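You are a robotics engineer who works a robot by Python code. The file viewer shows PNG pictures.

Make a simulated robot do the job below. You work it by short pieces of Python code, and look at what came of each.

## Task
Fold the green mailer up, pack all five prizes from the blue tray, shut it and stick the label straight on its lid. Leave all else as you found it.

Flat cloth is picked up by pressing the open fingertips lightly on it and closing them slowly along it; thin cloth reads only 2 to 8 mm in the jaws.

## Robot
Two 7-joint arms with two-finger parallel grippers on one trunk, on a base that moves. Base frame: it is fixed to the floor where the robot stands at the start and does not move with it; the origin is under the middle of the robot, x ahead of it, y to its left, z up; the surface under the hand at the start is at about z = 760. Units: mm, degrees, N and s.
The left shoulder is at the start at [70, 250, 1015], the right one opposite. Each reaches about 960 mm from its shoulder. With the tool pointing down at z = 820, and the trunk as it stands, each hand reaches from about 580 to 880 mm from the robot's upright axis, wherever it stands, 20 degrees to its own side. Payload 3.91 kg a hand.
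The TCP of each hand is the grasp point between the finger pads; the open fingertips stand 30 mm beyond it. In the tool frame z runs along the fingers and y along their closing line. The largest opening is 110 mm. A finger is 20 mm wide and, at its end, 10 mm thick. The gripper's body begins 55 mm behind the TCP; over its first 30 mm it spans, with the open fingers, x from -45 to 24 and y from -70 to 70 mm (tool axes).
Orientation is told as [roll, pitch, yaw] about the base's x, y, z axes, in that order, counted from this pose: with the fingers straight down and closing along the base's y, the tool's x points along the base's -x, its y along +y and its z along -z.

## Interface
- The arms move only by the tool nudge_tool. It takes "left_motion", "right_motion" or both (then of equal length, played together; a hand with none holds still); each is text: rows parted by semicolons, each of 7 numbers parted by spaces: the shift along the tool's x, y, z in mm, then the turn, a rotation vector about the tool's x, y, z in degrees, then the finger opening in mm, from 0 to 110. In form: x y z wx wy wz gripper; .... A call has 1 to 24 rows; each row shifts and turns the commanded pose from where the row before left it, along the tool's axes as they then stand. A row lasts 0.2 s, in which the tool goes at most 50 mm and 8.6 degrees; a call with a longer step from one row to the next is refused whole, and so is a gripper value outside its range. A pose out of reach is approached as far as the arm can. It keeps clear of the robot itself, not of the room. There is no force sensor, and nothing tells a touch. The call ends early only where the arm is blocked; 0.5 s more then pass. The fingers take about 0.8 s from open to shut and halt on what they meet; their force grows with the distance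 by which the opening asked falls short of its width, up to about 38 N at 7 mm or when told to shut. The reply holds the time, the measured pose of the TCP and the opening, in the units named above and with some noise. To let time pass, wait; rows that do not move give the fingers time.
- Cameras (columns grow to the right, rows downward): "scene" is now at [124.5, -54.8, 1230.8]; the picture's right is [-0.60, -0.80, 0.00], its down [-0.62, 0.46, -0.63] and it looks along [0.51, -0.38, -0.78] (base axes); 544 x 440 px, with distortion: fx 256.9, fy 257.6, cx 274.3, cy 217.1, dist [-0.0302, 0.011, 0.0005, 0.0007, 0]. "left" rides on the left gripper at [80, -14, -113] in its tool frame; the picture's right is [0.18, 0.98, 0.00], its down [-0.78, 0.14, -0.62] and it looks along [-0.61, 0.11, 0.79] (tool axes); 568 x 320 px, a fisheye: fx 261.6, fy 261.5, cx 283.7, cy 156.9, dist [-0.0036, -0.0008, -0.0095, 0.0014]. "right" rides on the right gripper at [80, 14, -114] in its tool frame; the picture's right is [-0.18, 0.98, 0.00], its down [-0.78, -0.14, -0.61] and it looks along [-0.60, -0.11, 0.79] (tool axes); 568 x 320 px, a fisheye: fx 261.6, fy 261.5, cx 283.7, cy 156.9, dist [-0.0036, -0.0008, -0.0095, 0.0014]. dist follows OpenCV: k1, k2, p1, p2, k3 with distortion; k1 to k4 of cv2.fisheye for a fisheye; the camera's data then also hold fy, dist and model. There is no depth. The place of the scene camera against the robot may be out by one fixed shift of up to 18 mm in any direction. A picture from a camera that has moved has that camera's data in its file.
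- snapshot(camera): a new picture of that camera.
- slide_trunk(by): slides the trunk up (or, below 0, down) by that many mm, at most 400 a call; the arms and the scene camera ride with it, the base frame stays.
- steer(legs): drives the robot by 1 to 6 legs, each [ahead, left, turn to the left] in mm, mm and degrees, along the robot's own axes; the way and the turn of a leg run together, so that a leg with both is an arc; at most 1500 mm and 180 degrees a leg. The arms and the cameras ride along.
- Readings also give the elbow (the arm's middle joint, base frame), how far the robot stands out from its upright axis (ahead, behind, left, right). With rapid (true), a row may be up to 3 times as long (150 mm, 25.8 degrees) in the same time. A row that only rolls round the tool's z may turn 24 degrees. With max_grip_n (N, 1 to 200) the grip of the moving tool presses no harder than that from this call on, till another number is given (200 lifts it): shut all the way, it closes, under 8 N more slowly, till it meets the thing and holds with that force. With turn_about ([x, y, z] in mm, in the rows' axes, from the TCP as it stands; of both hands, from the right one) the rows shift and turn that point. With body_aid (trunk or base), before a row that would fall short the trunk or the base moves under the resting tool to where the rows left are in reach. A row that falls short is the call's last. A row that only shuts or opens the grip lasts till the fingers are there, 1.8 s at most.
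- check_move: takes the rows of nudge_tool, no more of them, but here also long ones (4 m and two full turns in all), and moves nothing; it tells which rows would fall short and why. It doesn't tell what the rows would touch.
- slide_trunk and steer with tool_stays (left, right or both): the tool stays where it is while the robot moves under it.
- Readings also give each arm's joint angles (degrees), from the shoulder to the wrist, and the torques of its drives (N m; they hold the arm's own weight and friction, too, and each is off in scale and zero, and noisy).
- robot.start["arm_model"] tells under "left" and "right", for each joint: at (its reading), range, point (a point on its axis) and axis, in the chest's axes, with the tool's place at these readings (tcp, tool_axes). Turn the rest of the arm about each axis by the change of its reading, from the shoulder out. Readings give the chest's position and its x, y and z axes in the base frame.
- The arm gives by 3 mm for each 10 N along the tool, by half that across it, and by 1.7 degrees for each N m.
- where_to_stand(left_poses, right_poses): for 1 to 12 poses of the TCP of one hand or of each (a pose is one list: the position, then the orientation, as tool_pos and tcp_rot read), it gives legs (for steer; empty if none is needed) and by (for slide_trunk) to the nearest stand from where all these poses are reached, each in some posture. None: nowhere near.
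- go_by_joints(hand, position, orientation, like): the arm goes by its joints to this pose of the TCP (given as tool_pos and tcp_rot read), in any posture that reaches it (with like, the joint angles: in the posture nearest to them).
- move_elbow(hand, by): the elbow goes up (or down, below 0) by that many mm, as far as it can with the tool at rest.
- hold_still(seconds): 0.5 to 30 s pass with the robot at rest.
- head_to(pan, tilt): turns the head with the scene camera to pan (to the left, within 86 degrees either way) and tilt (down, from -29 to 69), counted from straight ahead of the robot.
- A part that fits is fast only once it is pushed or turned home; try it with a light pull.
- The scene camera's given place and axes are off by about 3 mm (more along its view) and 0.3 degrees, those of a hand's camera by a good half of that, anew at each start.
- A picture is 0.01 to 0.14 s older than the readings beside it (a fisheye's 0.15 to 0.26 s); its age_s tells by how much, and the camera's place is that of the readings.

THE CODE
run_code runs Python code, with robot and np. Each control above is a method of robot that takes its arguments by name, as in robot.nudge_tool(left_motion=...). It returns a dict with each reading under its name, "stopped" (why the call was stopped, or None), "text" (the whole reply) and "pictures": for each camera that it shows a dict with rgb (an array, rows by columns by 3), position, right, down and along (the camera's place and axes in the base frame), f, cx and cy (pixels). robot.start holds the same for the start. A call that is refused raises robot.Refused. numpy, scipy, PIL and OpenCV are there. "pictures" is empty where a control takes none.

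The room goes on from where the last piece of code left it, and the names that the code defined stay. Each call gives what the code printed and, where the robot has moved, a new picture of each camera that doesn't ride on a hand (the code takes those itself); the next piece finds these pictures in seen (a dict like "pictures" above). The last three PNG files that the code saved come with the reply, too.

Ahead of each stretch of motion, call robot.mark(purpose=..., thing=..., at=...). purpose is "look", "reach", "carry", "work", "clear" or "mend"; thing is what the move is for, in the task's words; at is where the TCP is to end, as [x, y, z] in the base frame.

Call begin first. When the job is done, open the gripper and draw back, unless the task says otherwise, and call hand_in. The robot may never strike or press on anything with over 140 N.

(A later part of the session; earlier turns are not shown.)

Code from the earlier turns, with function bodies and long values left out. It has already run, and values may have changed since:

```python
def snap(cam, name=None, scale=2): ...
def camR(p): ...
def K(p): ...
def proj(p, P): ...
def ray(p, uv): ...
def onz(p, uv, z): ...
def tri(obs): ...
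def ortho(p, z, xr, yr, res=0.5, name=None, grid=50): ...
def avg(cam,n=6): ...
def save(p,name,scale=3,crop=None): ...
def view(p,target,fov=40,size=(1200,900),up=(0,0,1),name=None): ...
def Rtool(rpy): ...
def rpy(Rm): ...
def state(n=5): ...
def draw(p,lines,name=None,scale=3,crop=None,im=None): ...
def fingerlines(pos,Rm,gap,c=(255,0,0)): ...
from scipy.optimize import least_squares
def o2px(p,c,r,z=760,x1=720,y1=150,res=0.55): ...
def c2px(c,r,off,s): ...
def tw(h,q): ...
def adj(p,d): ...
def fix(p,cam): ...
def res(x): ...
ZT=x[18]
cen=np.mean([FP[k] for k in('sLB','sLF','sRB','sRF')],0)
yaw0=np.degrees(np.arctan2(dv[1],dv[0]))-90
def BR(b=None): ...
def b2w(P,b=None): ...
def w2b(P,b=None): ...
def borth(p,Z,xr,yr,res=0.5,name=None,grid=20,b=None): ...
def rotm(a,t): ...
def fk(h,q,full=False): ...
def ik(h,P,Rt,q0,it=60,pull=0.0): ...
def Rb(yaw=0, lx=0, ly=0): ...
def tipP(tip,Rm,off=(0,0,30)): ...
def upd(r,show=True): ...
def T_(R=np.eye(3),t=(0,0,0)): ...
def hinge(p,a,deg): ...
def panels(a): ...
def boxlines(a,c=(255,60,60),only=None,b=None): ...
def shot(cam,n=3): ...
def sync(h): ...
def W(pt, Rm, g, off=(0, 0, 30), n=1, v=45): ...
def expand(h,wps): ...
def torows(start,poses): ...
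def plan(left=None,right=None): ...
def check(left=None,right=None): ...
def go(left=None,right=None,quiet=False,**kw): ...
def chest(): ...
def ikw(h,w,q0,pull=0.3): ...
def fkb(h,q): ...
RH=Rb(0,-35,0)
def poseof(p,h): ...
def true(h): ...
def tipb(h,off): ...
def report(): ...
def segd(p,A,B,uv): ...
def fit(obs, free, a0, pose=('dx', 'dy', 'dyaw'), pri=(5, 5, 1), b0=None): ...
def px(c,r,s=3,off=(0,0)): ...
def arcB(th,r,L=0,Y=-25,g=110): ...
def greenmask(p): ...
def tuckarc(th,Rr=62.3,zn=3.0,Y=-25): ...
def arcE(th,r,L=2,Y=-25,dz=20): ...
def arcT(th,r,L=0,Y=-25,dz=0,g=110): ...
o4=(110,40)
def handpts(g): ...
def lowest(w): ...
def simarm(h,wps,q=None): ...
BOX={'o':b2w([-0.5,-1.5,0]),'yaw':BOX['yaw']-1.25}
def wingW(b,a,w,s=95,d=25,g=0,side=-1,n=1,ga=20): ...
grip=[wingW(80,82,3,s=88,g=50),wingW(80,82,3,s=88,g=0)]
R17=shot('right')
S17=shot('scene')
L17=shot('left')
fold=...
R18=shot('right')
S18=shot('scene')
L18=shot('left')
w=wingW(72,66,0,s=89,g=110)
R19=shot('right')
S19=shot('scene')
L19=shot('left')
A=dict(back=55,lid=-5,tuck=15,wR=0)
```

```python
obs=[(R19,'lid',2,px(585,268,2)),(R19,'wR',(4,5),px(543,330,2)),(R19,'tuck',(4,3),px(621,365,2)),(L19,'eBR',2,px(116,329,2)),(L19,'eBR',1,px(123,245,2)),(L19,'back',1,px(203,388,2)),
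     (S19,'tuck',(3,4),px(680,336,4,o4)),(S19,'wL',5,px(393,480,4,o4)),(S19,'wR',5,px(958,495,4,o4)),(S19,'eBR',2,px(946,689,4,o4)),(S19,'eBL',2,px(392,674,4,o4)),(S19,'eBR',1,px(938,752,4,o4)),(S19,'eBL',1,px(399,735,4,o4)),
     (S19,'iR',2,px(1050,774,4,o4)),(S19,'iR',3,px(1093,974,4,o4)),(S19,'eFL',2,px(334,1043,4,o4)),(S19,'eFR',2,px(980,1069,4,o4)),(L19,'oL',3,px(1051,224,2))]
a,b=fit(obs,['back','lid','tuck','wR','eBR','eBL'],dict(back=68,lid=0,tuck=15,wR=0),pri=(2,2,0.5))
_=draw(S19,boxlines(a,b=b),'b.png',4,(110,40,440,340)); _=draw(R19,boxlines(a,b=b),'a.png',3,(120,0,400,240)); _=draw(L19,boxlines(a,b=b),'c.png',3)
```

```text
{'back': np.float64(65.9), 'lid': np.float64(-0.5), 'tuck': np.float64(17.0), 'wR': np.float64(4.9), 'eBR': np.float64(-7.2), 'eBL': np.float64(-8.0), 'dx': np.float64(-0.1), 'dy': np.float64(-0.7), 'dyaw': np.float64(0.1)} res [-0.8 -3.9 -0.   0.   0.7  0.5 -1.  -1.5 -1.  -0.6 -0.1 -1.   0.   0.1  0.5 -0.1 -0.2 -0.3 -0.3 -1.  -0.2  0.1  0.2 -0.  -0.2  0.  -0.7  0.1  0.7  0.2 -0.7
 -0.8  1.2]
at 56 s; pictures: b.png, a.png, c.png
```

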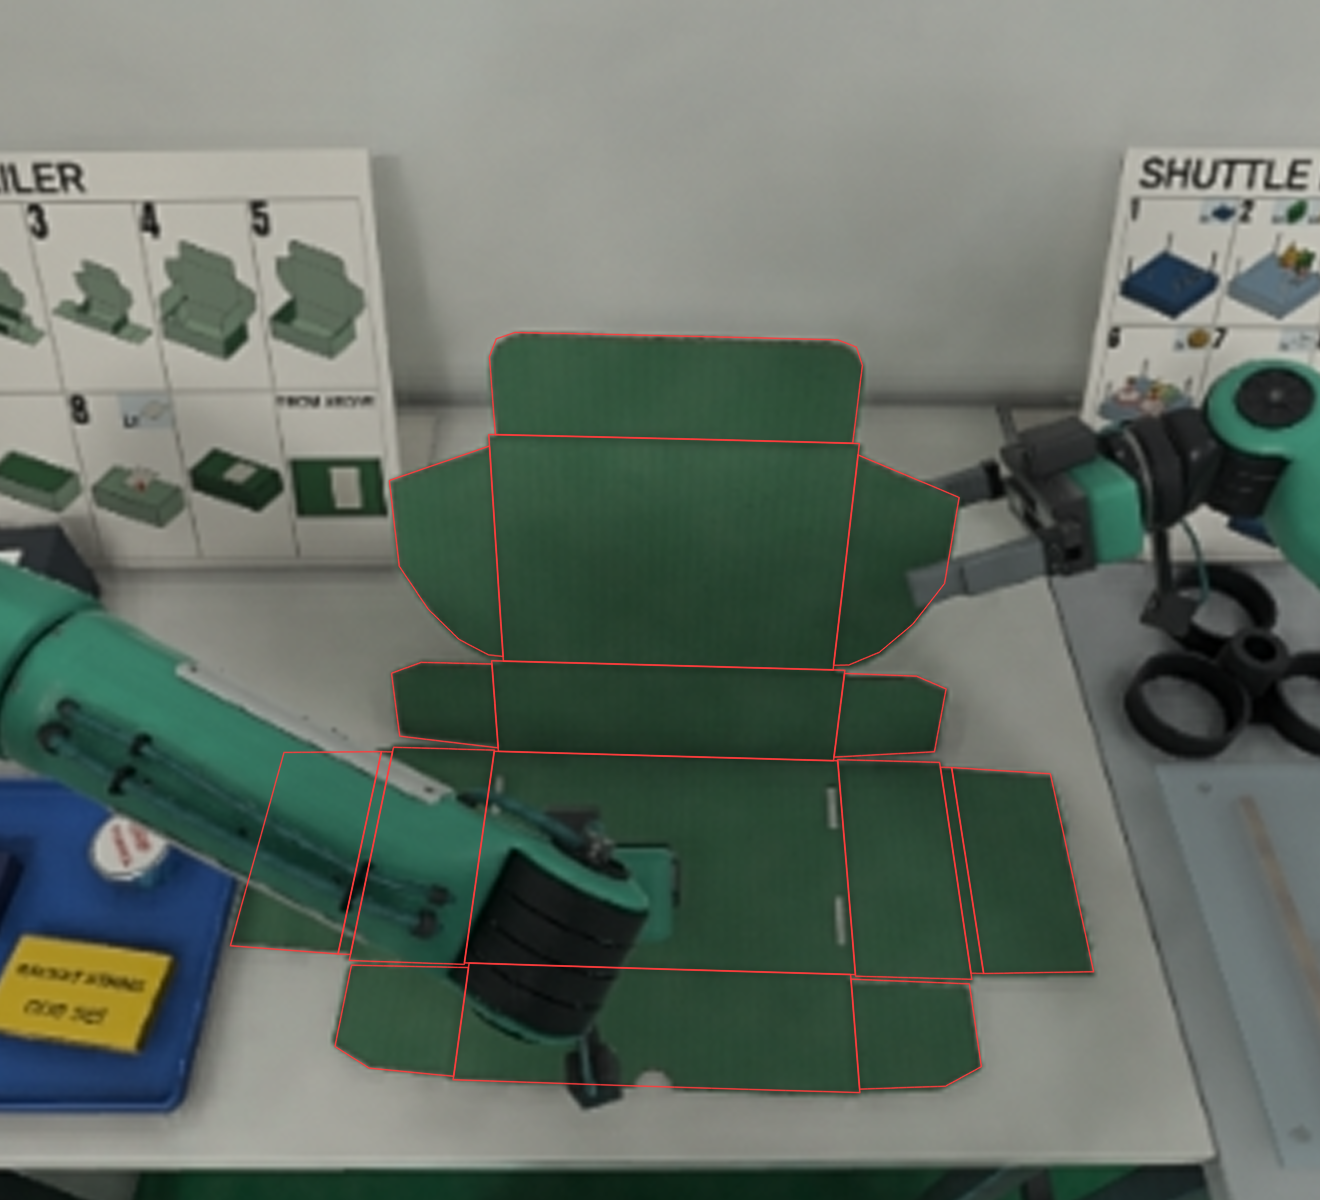

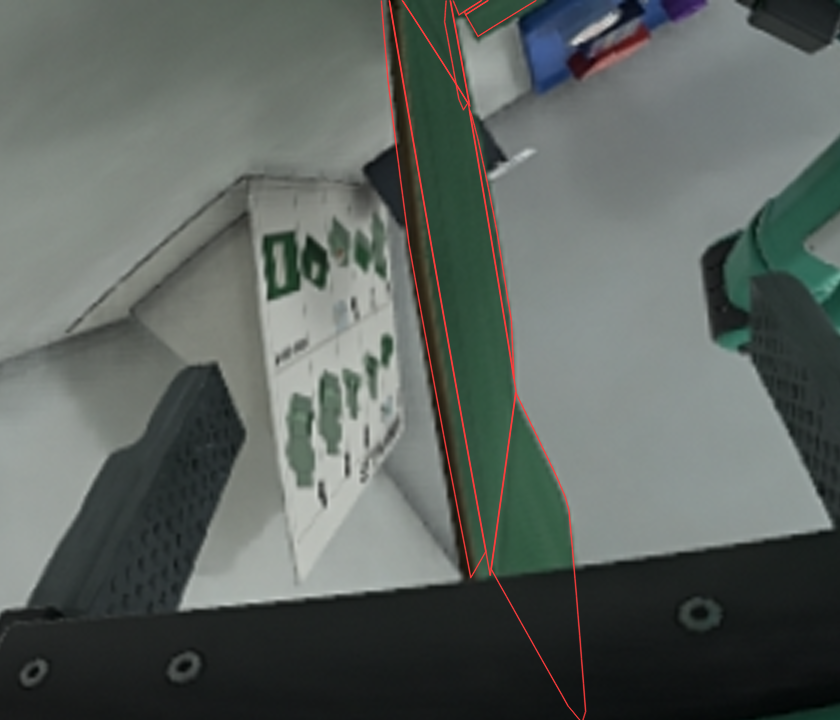

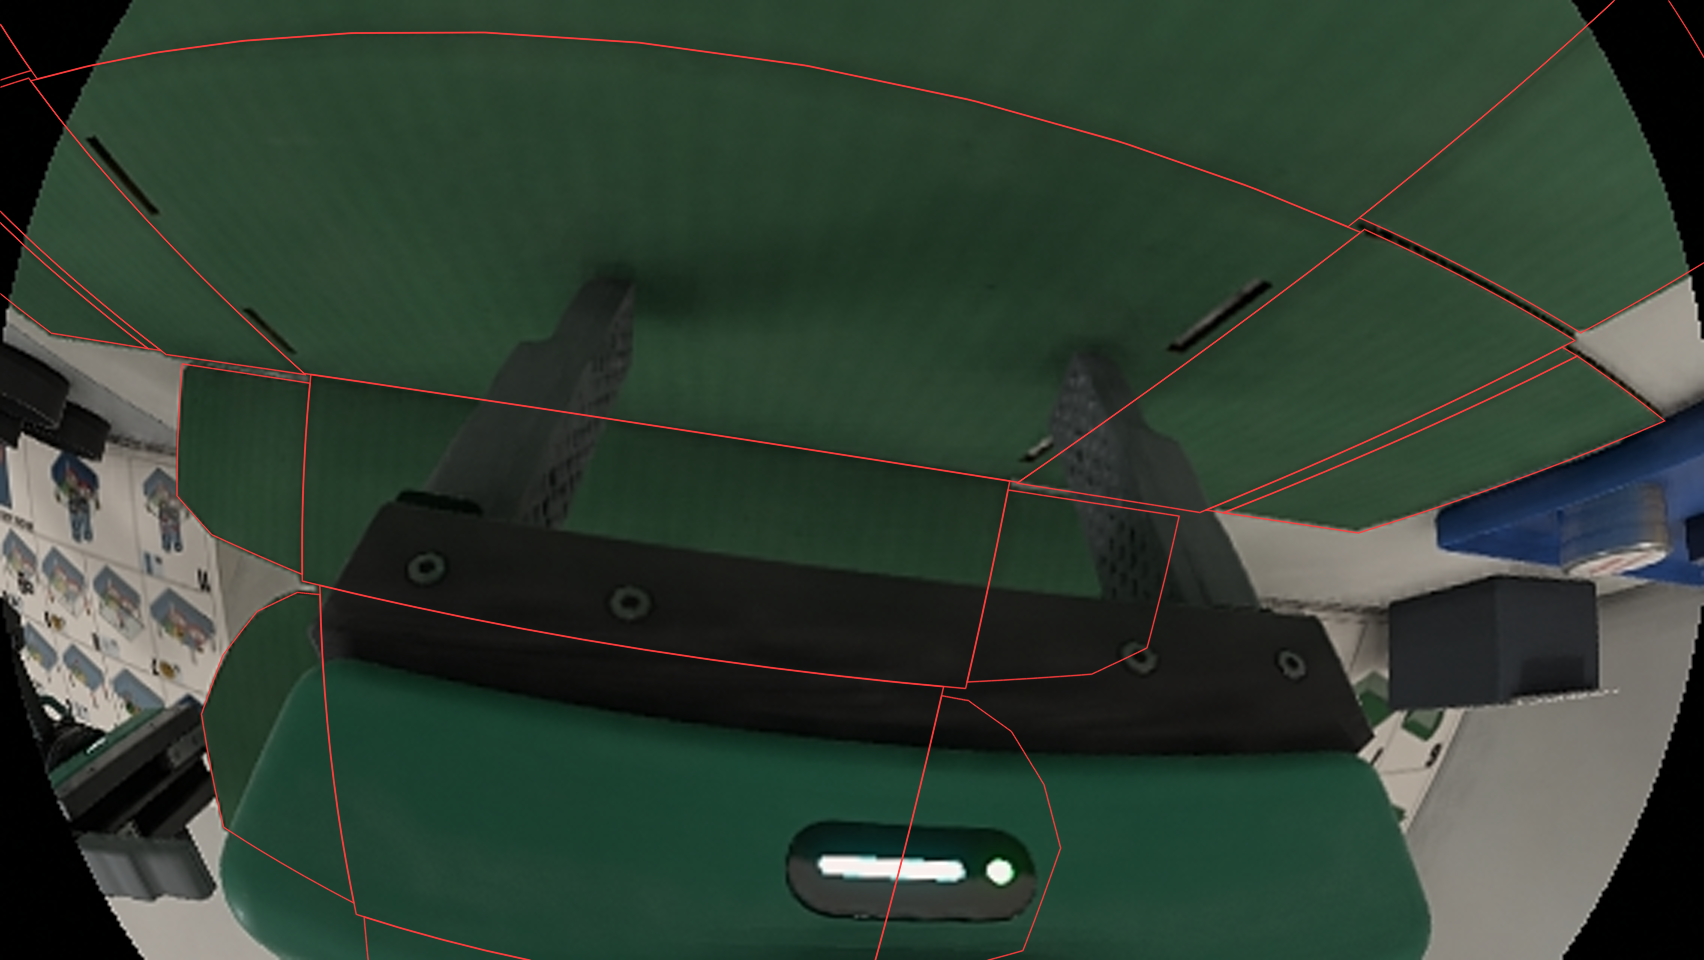

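```python
BOX={'o':b2w([0,-0.5,0]),'yaw':BOX['yaw']+0.05}
def frontW(al,psi=0,d=22,g=0,Y=55,side=1,n=1,dz=0):
    al,psi=np.radians([al,psi]); C=np.array([79-158*np.cos(psi),Y,158*np.sin(psi)-0.8+dz]); e=np.array([-np.cos(al),0,np.sin(al)])
    z=-e; x=np.array([0,side,0.]); return W(C+d*e,np.stack([x,np.cross(z,x),z],1),g,n=n)
Lw=[W([-25,55,30],RH,100,(10,0,30)),frontW(60,15,d=100,g=110)]
L2w=[frontW(57,15,d=22,g=110),frontW(57,15,d=22,g=0),frontW(90,3),frontW(122,0),frontW(90,0)]
for o in simarm('left',Lw+L2w): print(*o)
check(left=Lw); check(left=Lw+L2w)
Rw=[wingW(66,65.5,4,s=89,g=60),wingW(66,65.5,4,s=89,g=0),wingW(46,48,4,s=89)]
print([round(lowest(w)) for w in Rw]); print(w2b(Rw[-1]['P']+Rw[-1]['R']@[0,0,-190])); check(right=Rw)
```

```text
0 [  78.   20. -115.  129.   30.  -90.  117.] 0.0 [-22. 390. 318.] 30
1 [  82.   18. -118.  130.   33.  -89.  113.] 0.0 [-13. 379. 343.] 34
2 [  85.   17. -119.  132.   35.  -89.  108.] 0.0 [ -8. 370. 362.] 38
3 [  87.   16. -120.  134.   37.  -89.  102.] 0.0 [ -4. 362. 377.] 42
4 [  89.   15. -121.  136.   39.  -89.   96.] 0.0 [ -1. 354. 392.] 47
5 [  91.   13. -121.  137.   41.  -88.   90.] 0.1 [  1. 346. 405.] 52
6 [  93.   12. -122.  139.   43.  -88.   84.] 0.1 [  3. 337. 419.] 57
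7 [  95.   11. -121.  140.   45.  -88.   78.] 0.1 [  4. 327. 434.] 63
8 [  98.    9. -121.  141.   47.  -88.   72.] 0.2 [  4. 317. 448.] 70
9 [ 100.    7. -121.  143.   50.  -87.   67.] 0.3 [  4. 305. 463.] 77
10 [ 102.    6. -120.  144.   52.  -87.   60.] 0.4 [  3. 294. 477.] 85
11 [ 103.    4. -119.  144.   55.  -87.   54.] 8.1 [  1. 284. 489.] 94
12 [  98.    6. -124.  141.   47.  -88.   52.] 0.2 [  7. 293. 451.] 59
13 [  92.    8. -126.  137.   40.  -89.   48.] 0.1 [  8. 310. 408.] 23
14 [  90.    9. -125.  137.   39.  -90.   47.] 0.1 [  6. 317. 396.] 53
15 [  89.   14. -121.  135.   46.  -84.   39.] 0.0 [  0. 349. 392.] 47
16 [  89.   17. -119.  132.   54.  -78.   31.] 0.0 [ -6. 371. 390.] 41
17 [  89.   19. -117.  128.   64.  -72.   23.] 0.0 [-10. 384. 391.] 35
18 [  89.   20. -116.  123.   74.  -69.   14.] 0.0 [-13. 392. 388.] 29
19 [  88.   21. -115.  118.   84.  -68.    5.] 0.0 [-15. 397. 384.] 25
20 [  86.   21. -114.  113.   94.  -69.   -4.] 0.0 [-16. 398. 375.] 21
21 [  84.   21. -112.  107.  103.  -72.  -12.] 0.0 [-16. 396. 361.] 17
22 [  82.   20. -111.  100.  110.  -76.  -18.] 0.0 [-17. 391. 346.] 13
23 [  85.   21. -113.  107.  103.  -71.  -12.] 0.0 [-16. 395. 363.] 15
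24 [  87.   21. -115.  112.   94.  -67.   -4.] 0.0 [-14. 395. 379.] 17
25 [  89.   20. -117.  118.   84.  -65.    5.] 0.0 [-12. 391. 391.] 19
26 [  90.   19. -119.  123.   73.  -66.   15.] 0.0 [-10. 385. 395.] 21
12 rows: left hand would fall short: row 12 (row 12: joint 4 at its end (1 is at the shoulder); short by 14.0 mm and 8.0 degrees; the last pose is in reach with the trunk moved by 50.0 mm; with body_aid the robot looks for a place from which the rows are in reach)
27 rows: every row is in reach
[90, 90, 65]
[ 227.95 -343.17  184.95]
5 rows: every row is in reach
at 56 s; pictures: scene
```

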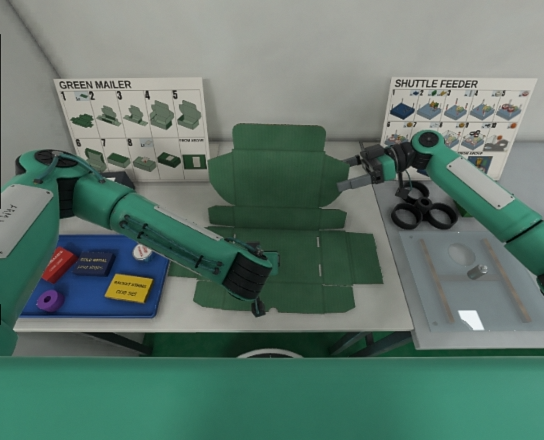

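```python
Rfw=frontW(57)['R']; RfwB=BR().T@Rfw
wait=W([-161,55,25],RfwB,110,(0,-55,30))
Lw=[W([-25,55,25],RH,100,(10,0,30)),wait]
print([ (o[1][3],o[4]) for o in simarm('left',Lw)]); check(left=Lw)
robot.mark(purpose="reach", thing="green mailer (front wall; lid wing)", at=wait['P'].round().tolist())
r=go(left=Lw,right=[wingW(66,65.5,4,s=89,g=50,n=2),wingW(66,65.5,4,s=89,g=0,n=3)],quiet=True)
robot.mark(purpose="work", thing="green mailer (tip its front edge up)", at=wingW(46,48,4,s=89)['P'].round().tolist())
r=go(right=[wingW(56,57,4,s=89,n=2),wingW(46,48,4,s=89,n=2)])
S20=shot('scene'); L20=shot('left')
def tipped(a,psi):
    T=hinge((79,0,0),(0,1,0),psi)
    return [(b2w((np.c_[np.r_[p,p[:1]],np.ones(len(p)+1)]@T.T)[:,:3]),(255,60,60)) for n,p in panels(a).items()]
A=dict(back=61,lid=2,tuck=17,wR=4)
_=draw(S20,tipped(A,15),'b.png',4,(110,40,440,340)); _=draw(L20,tipped(A,15),'c.png',3)
```

```text
[(np.float64(128.0), 25), (np.float64(130.0), 24), (np.float64(131.0), 23), (np.float64(132.0), 23), (np.float64(133.0), 22), (np.float64(135.0), 21), (np.float64(136.0), 21), (np.float64(137.0), 20), (np.float64(137.0), 20), (np.float64(138.0), 20), (np.float64(139.0), 20), (np.float64(140.0), 20)]
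12 rows: every row is in reach
t 60.6 rows 4
 left: tip [-113.4   55.2   52.5] err [ 1.5  0.1 -2.5] [ 0.  -0.   0.2] rd [ 0.1 -0.8 -1.1] gap 109.2 q [  95.   -1. -132.  140.   40.  -89.   60.] tau [16.2 -0.4  5.9  5.3 -0.2 -0.5  0. ] elb [ 12. 248. 427.]
 right: tip [ 190.4 -139.4  120.1] err [ 2.1 -2.5  0.5] [0.5 0.2 0.1] rd [ 1.5 -1.  -0.3] gap 2.1 q [ 49.  40. -52.  72. 132. -77. -44.] tau [18.9  6.3  7.   4.3  0.7  0.1 -0.1] elb [-117. -480.  207.]
at 61 s; pictures: scene, b.png, c.png
```

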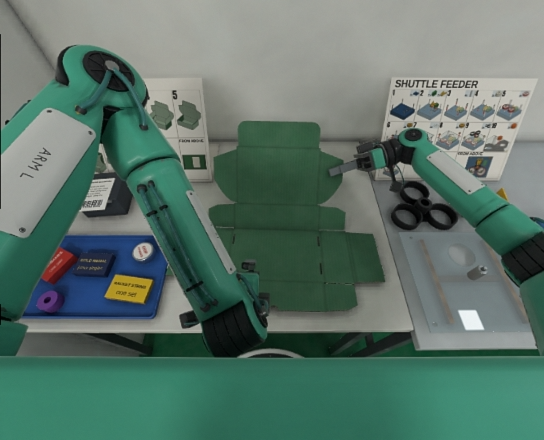

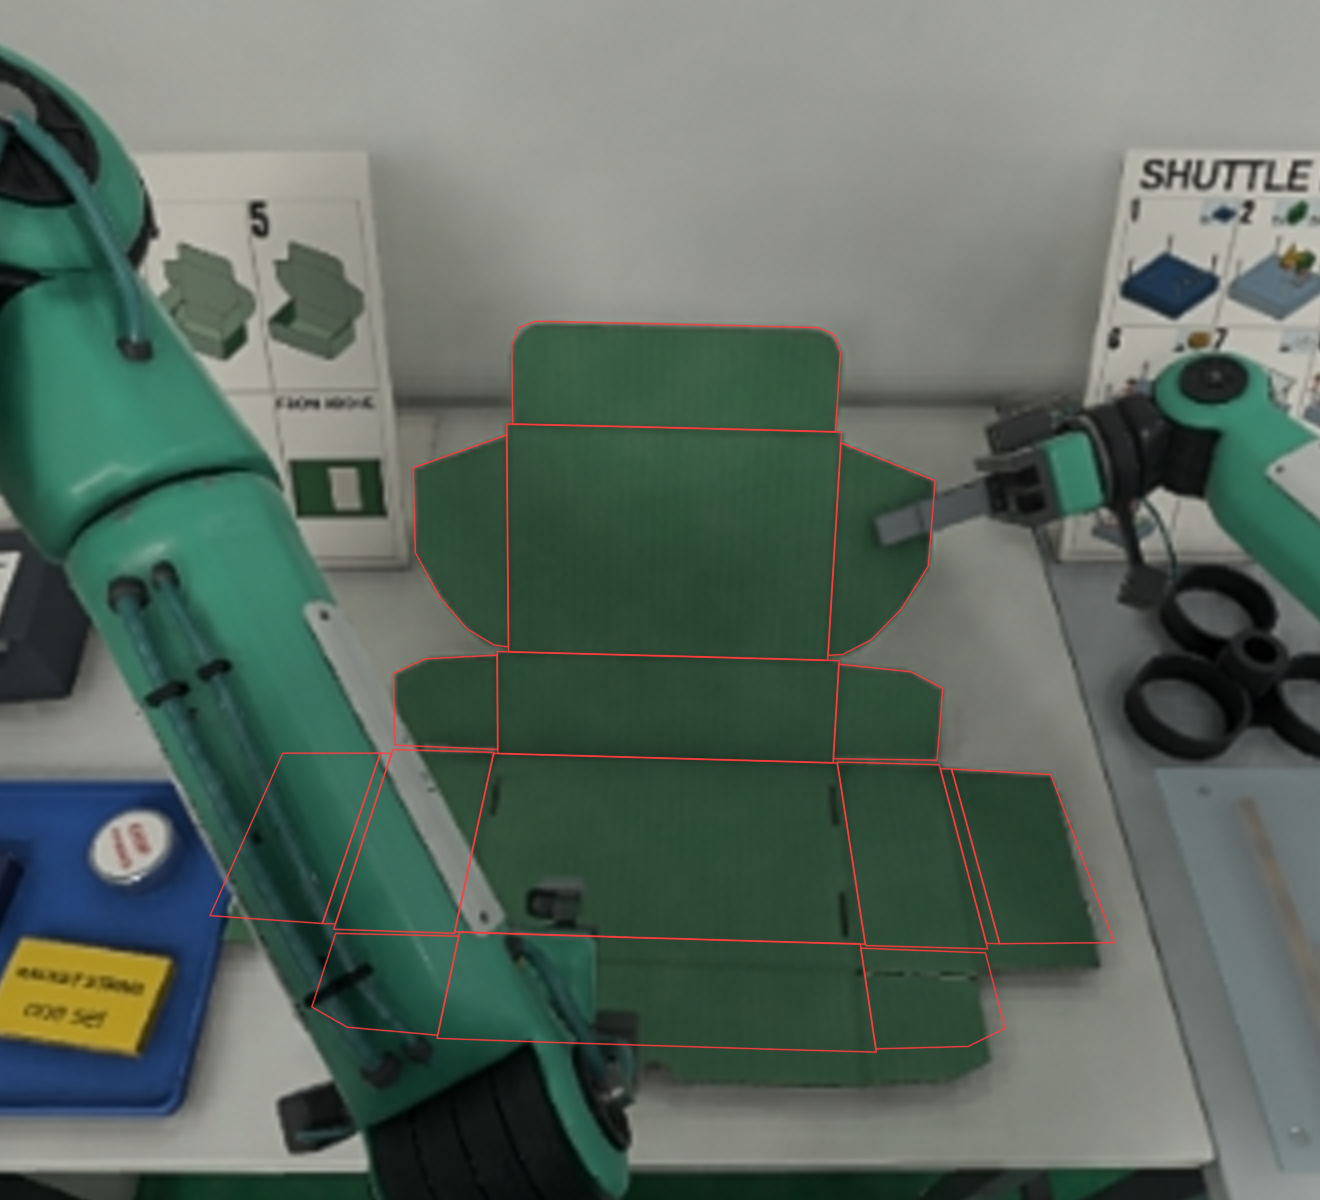

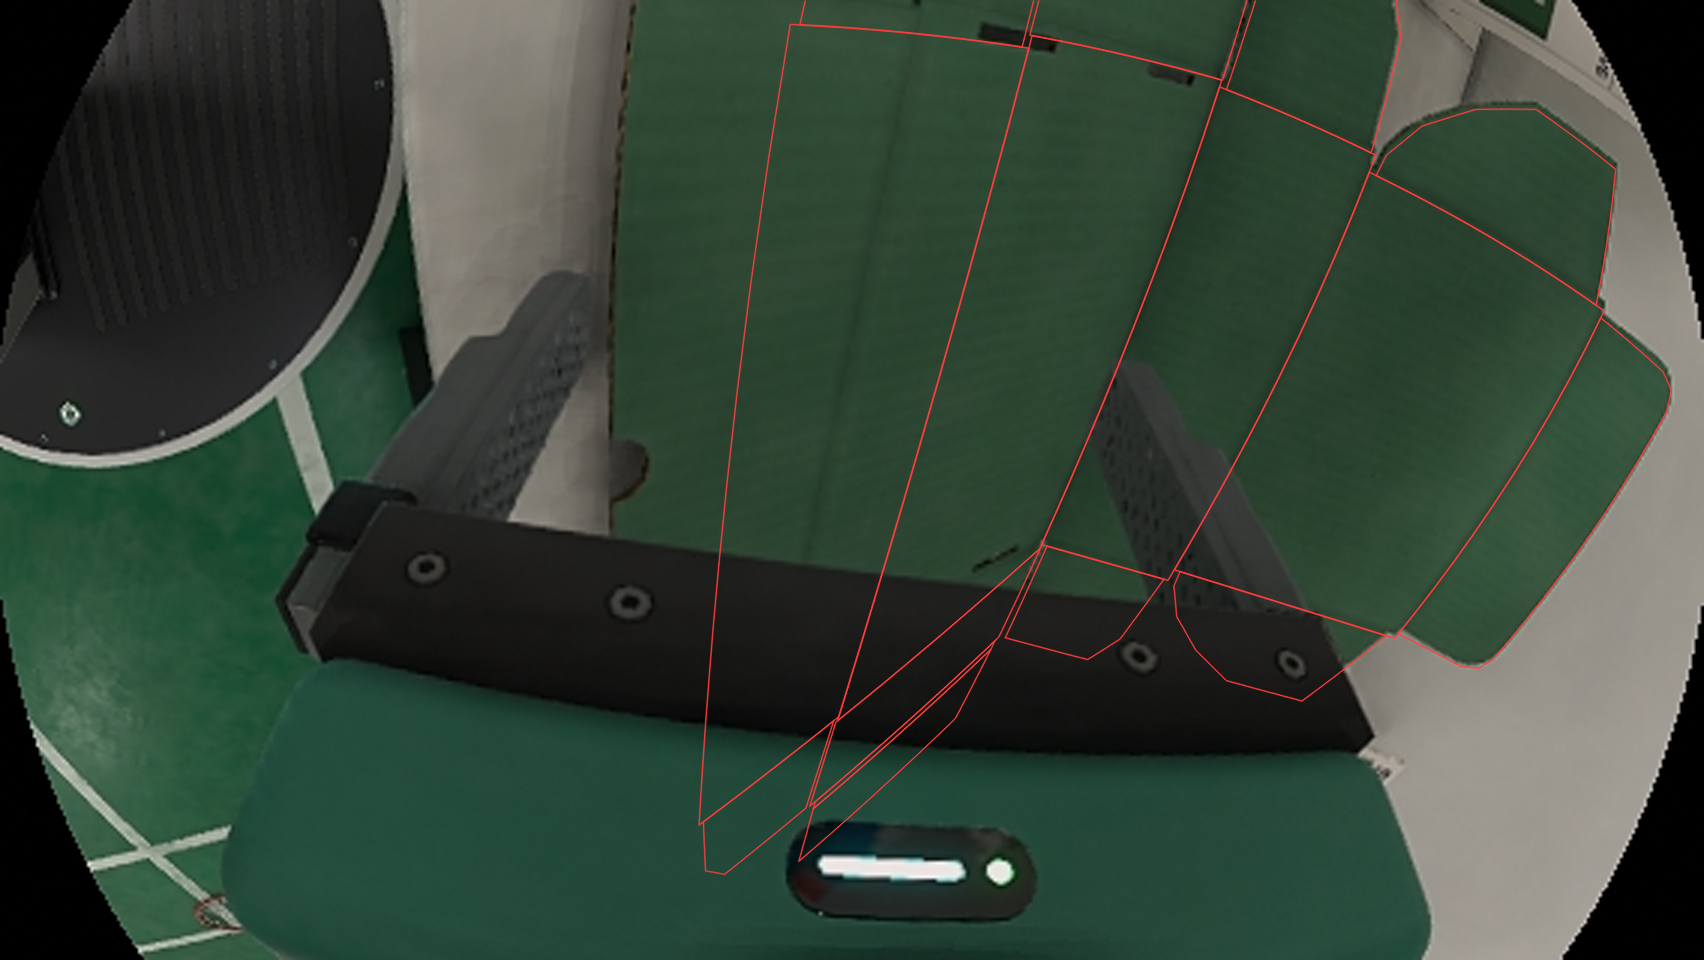

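```python
r=go(right=[wingW(36,39,4,s=89,n=2)])
S21=shot('scene'); L21=shot('left')
def fitpsi(p,pts):
    # pts: (box X of a line along Y, pixel)
    def res(x):
        T=hinge((79,0,0),(0,1,0),x[0]); o=[]
        for X,uv in pts:
            A_,B_=[(T@[X,y,0,1])[:3]+[x[1],0,0] for y in(-120,120)]; o.append(segd(p,b2w(A_),b2w(B_),np.asarray(uv)))
        return np.r_[o,x[1]/5]
    s=least_squares(res,[10.,0]); print(s.x,s.fun); return s.x
fitpsi(L20,[(-151,px(622,130)),(-151,px(610,400)),(-79,px(895,120)),(-79,px(815,520))])
A=dict(back=50,lid=2,tuck=17,wR=4)
_=draw(S21,tipped(A,14),'b.png',4,(110,40,440,340)); _=draw(L21,tipped(A,14),'c.png',3)
```

```text
t 62.4 rows 2
 left: tip [-113.7   55.4   52.5] err [ 1.2  0.3 -2.5] [ 0.  -0.   0.2] rd [-0.1 -0.6 -1. ] gap 109.2 q [  95.   -1. -132.  140.   40.  -89.   60.] tau [16.1  0.3  6.5  5.3 -0.2 -0.5  0.1] elb [ 12. 248. 427.]
 right: tip [ 208.6 -137.3   99.5] err [ 2.  -0.4 -0.4] [ 0.2  0.3 -0.3] rd [0.8 0.7 0.7] gap 2.1 q [ 51.  35. -54.  62. 133. -82. -40.] tau [21.9  4.8  7.3  5.   1.  -0.1 -0.1] elb [ -98. -449.  204.]
[ 3.42 -1.17] [ 0.06 -0.19 -0.43  0.71 -0.23]
at 62 s; pictures: scene, b.png, c.png
```

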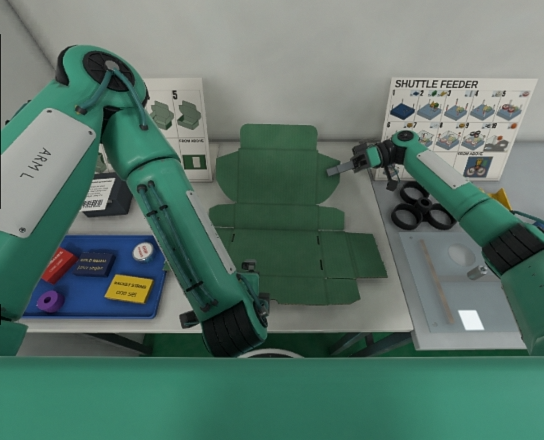

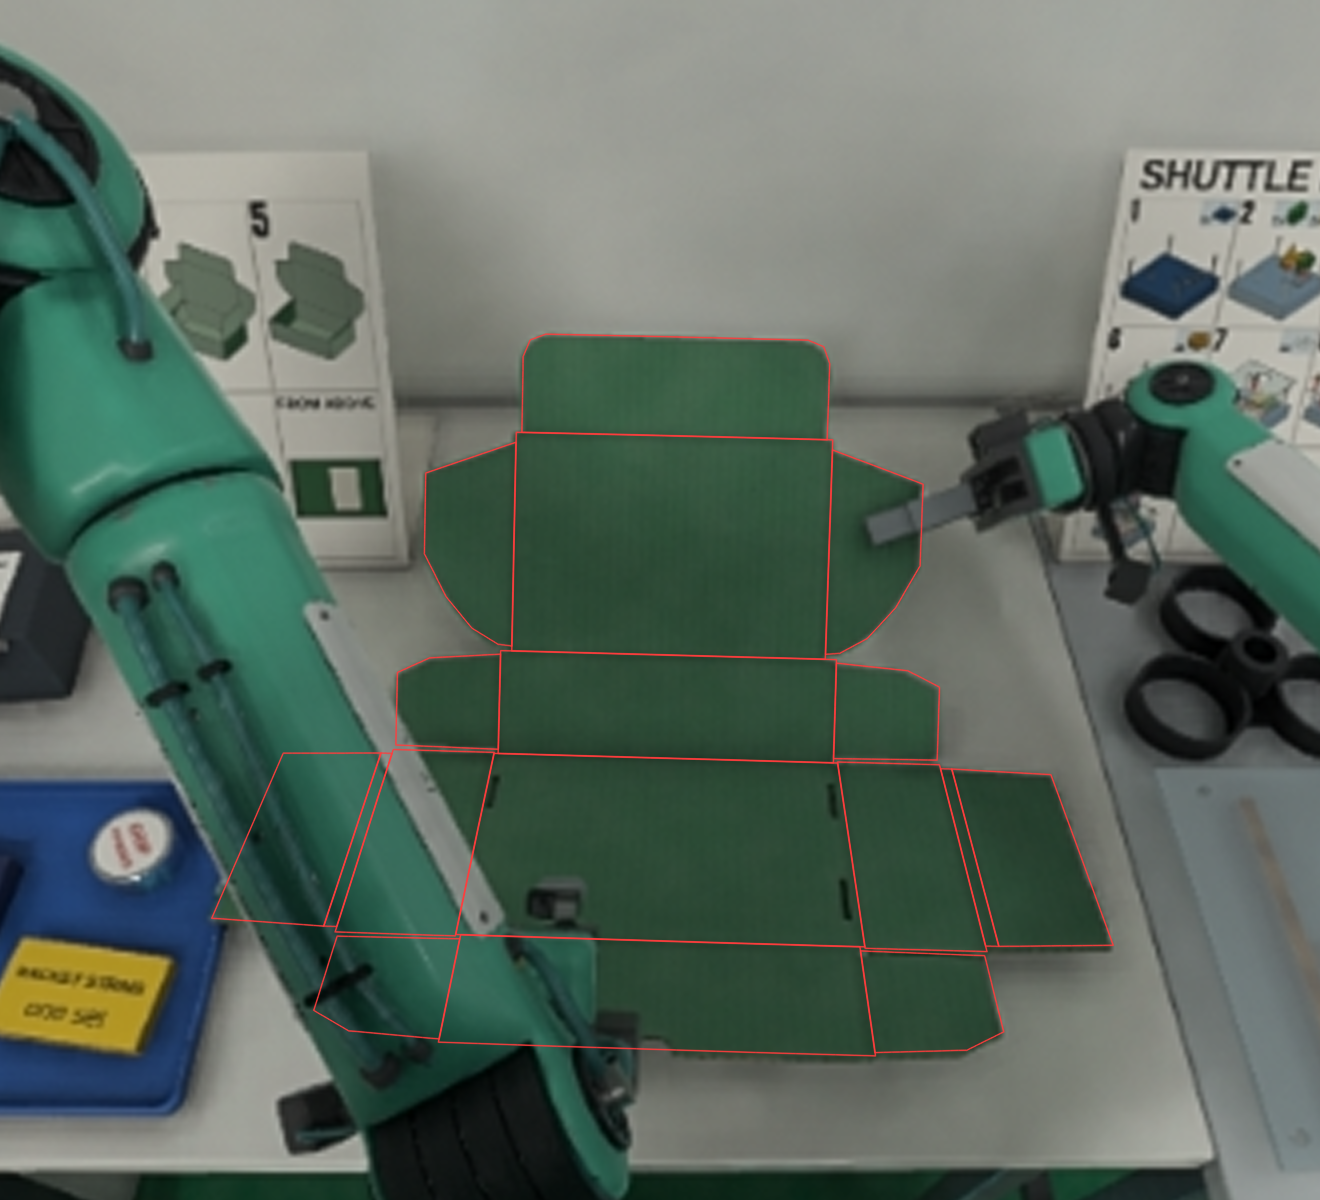

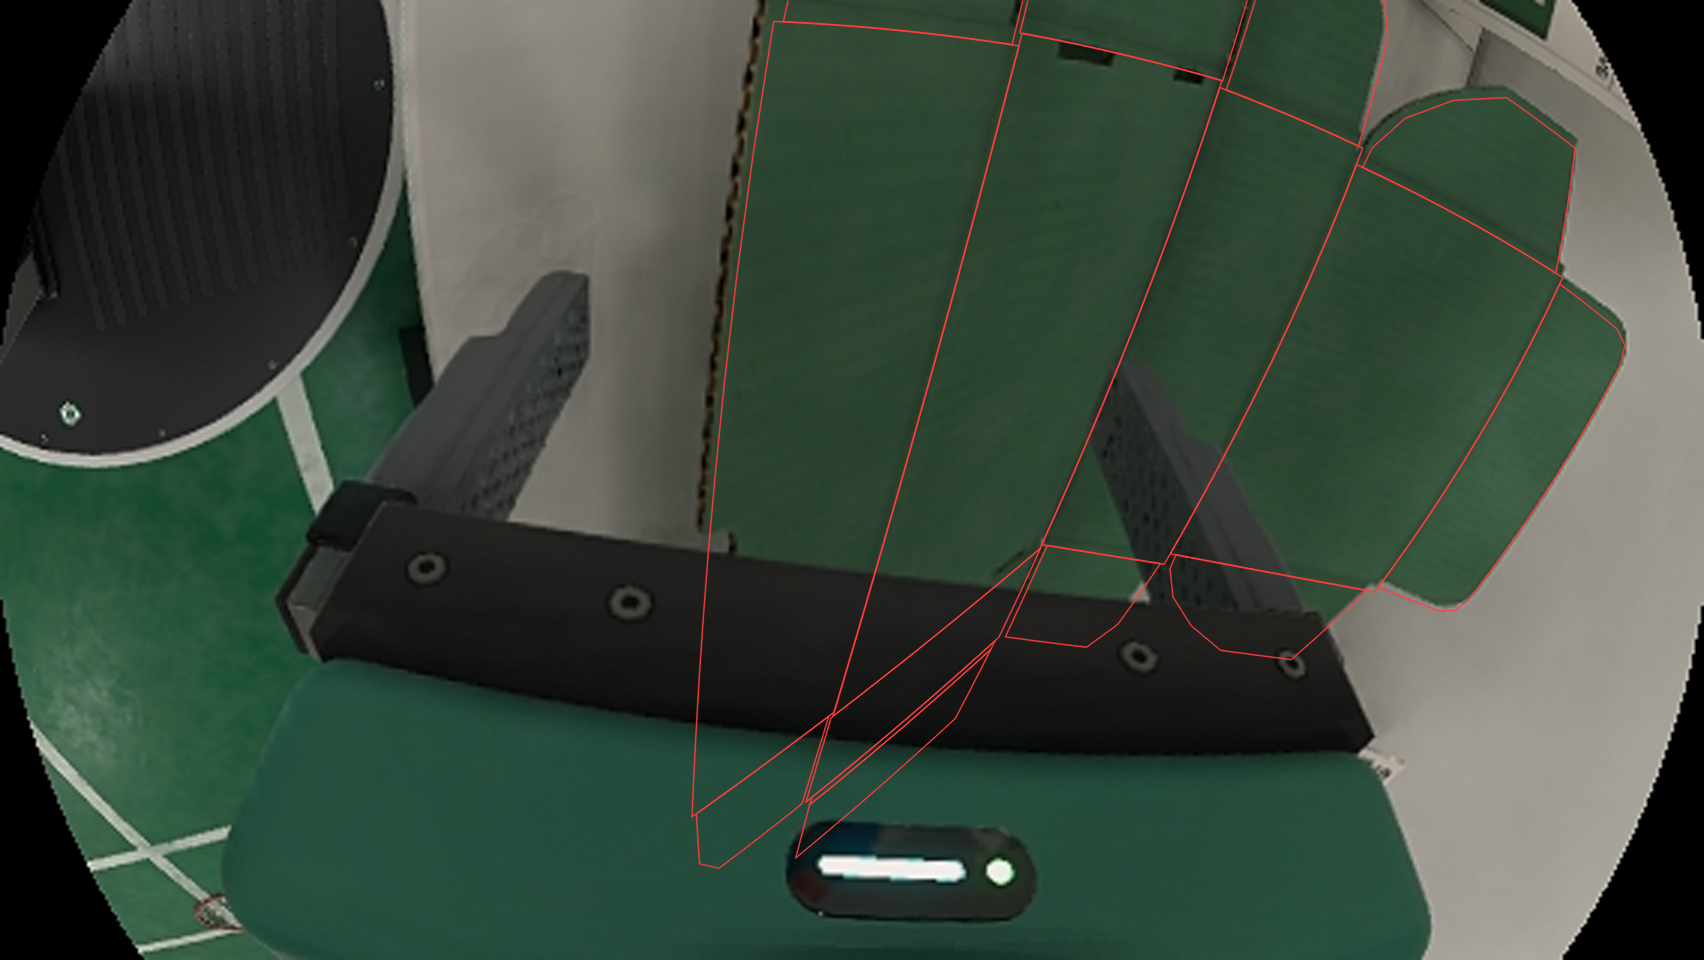

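```python
# fixed obstacles in world axes
_b0={'o':np.r_[cen,ZT]+0,'yaw':yaw0}
PN=w2b(b2w([[273,-333,-2.5],[279,-758,-2.5],[415,-322,263]],{'o':b2w([-6.8,-0.5,0],_b0),'yaw':yaw0-0.6}),_b0)
def room(w):
    P=w2b(w['P']+handpts(w['g'])@w['R'].T,_b0)
    n=np.cross(PN[1]-PN[0],PN[2]-PN[0]); n/=np.linalg.norm(n); n*=-np.sign(n[0])
    dp=np.maximum.reduce([(P-PN[0])@n,P[:,1]+322,P[:,2]-263]).min()
    do=np.maximum.reduce([(P-[255,207,0])@n,207-P[:,1],P[:,2]-263]).min()
    return dict(table=round(P[:,2].min()+2),wall=round(456-P[:,0].max()),poster=round(dp),own=round(do))
def rooms(h,wps):
    rs=[room(p) for p in expand(h,wps)]; print(h,len(rs),'rows, least clearance',{k:min(r_[k] for r_ in rs) for k in rs[0]})
Lw=[frontW(53,13.5,d=22,g=108,n=2),frontW(53,13.5,d=22,g=0)]
Rw=[wingW(36,39,4,s=89,g=40),wingW(47,49,4,s=89,g=90,n=2),wingW(55,55,10,s=80,d=90,g=90)]
rooms('right',Rw); rooms('left',Lw)
robot.mark(purpose="reach", thing="green mailer (front wall)", at=Lw[-1]['P'].round().tolist())
r=go(left=Lw)
L22=shot('left'); _=draw(L22,tipped(dict(back=50,lid=2,tuck=17,front=39.5),13.5),'c.png',3)
```

```text
right 5 rows, least clearance {'table': 51, 'wall': 146, 'poster': 35, 'own': 343}
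left 3 rows, least clearance {'table': 17, 'wall': 498, 'poster': 367, 'own': 306}
t 64.1 rows 3
 left: tip [-84.2  54.8  52.4] err [ 3.4 -0.1 -1.4] [-0.2 -0.6 -0. ] rd [ 2.2 -1.2 -0.9] gap 2.6 q [  96.   -1. -134.  138.   37.  -89.   60.] tau [15.  -0.6  4.8  6.6  0.4 -0.2  0.1] elb [ 14. 248. 434.]
 right: tip [ 207.  -134.8   99.7] err [ 0.6  2.1 -0.2] [0.2 0.6 0. ] rd [-1.9  1.9 -1.8] gap 2.1 q [ 52.  36. -56.  62. 134. -82. -40.] tau [23.3  6.7  8.4  4.2  1.   0.4 -0.1] elb [ -97. -452.  205.]
at 64 s; pictures: scene, c.png
```

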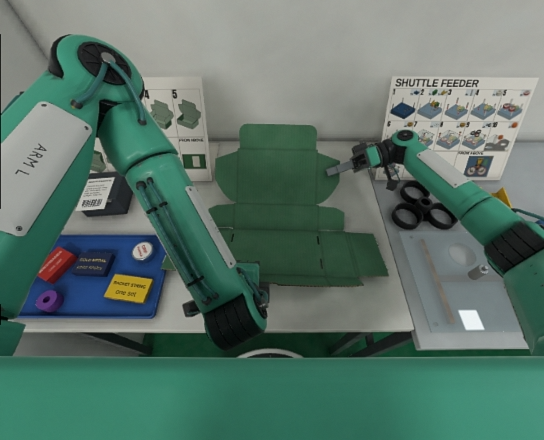

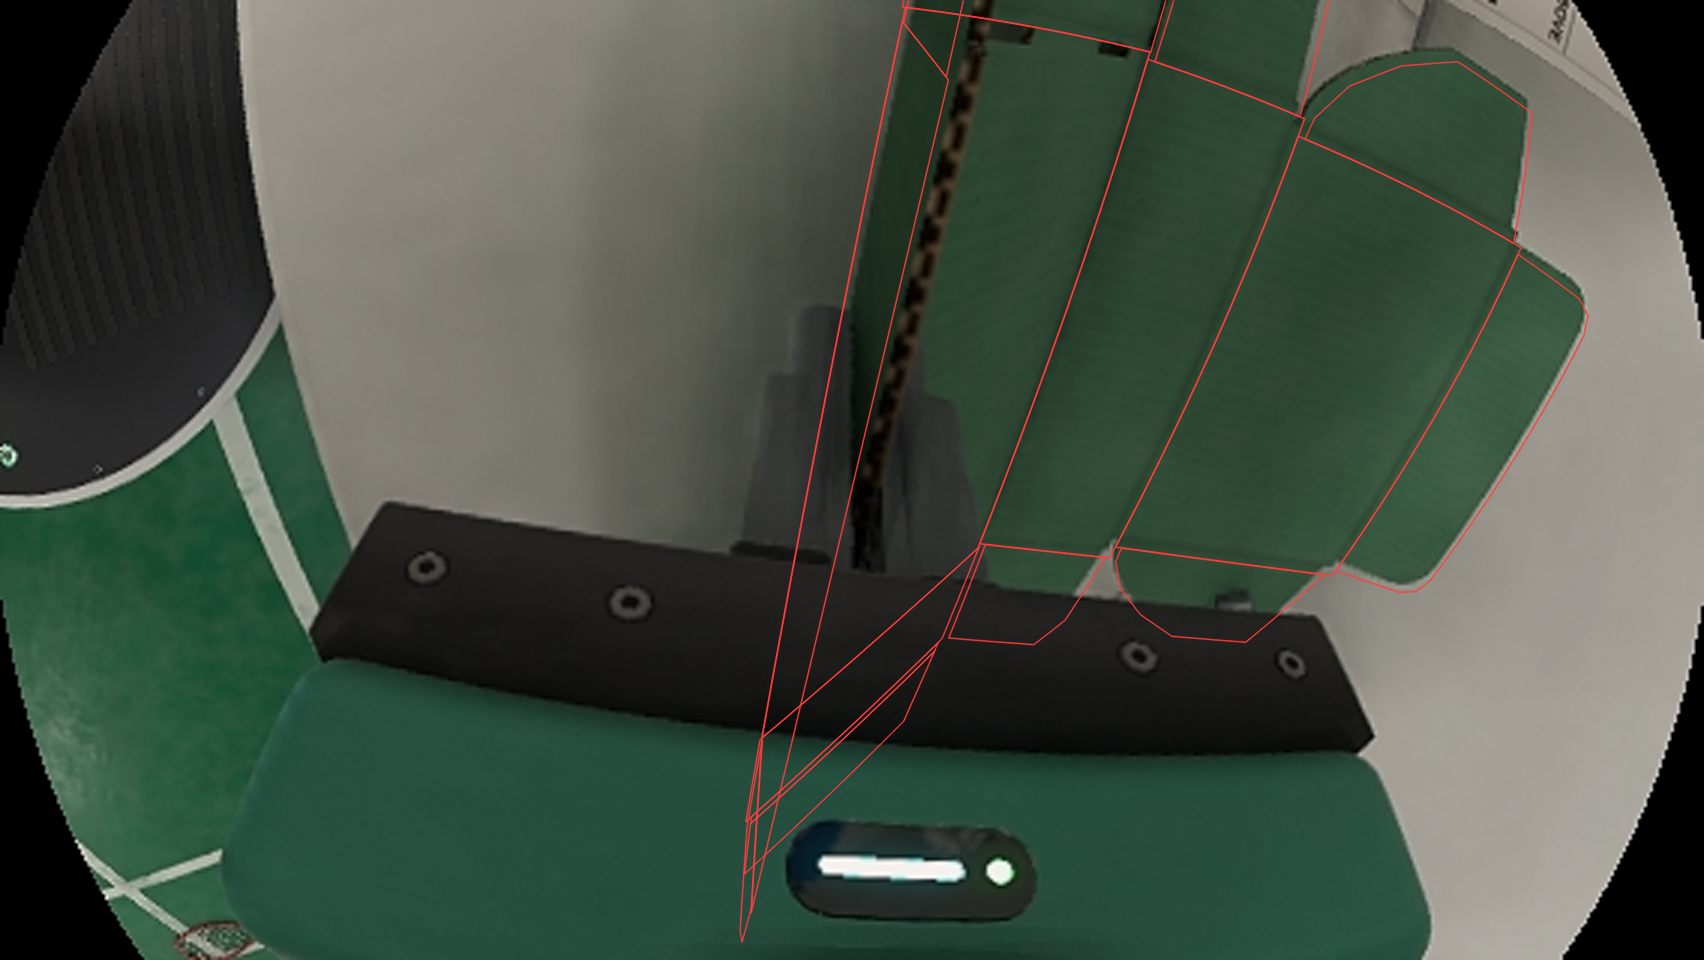

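```python
robot.mark(purpose="clear", thing="green mailer (lid wing)", at=Rw[-1]['P'].round().tolist())
r=go(right=Rw,quiet=True)
OLD=dict(BOX)
BOX={'o':b2w([25,-15,0]),'yaw':-4.3}
def earB(e,r=55,u=24,b=66,lx=0,side=-1,lean=45,g=0,back=0,n=1):
    e_,b_=np.radians([e,b]); U=np.array([np.cos(b_),0,np.sin(b_)]); N=np.array([-np.sin(b_),0,np.cos(b_)]); Y=np.array([0,side,0.])
    d=Y*np.cos(e_)+N*np.sin(e_); m=-Y*np.sin(e_)+N*np.cos(e_)
    return W(np.array([79,120*side,0])+U*u+r*d-13*m,Rb(0,lx,side*lean),g,(0,0,22+back),n=n)
pre=earB(-22,r=62,u=40,lx=20,back=45,g=0)
rooms('right',[pre])
Lw=[frontW(72,6,n=3),frontW(90,0,dz=0.5,n=3)]
robot.mark(purpose="work", thing="green mailer (raise the front wall)", at=Lw[-1]['P'].round().tolist())
r=go(left=Lw)
L23=shot('left'); S23=shot('scene'); R23=shot('right'); A=dict(back=66,lid=0,tuck=17,front=90,wR=4,eBR=-7,eBL=-8)
_=draw(S23,boxlines(A),'b.png',4,(110,40,440,340)); _=draw(L23,boxlines(A),'c.png',3); _=draw(R23,boxlines(A),'a.png',2)
```

```text
right 8 rows, least clearance {'table': 39, 'wall': 166, 'poster': 60, 'own': 399}
t 68.0 rows 6
 left: tip [-80.7  55.7  20.4] err [-1.9  0.8 -1.3] [-0.  -0.3  0.3] rd [-0.6 -1.1 -0.8] gap 2.6 q [  98.   12. -127.  119.   79.  -55.   18.] tau [19.  -1.4  8.6  1.8  0.4  0.1  0. ] elb [-14. 352. 452.]
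 right: tip [ 125.7 -189.2  136.5] err [1.9 0.1 2.6] [ 0.   0.1 -0.2] rd [1.5 0.4 0.5] gap 89.3 q [ 44.  53. -50.  86. 131. -69. -45.] tau [17.4  9.   8.5  3.5  1.   0.   0. ] elb [-220. -524.  230.]
at 68 s; pictures: scene, b.png, c.png, a.png
```

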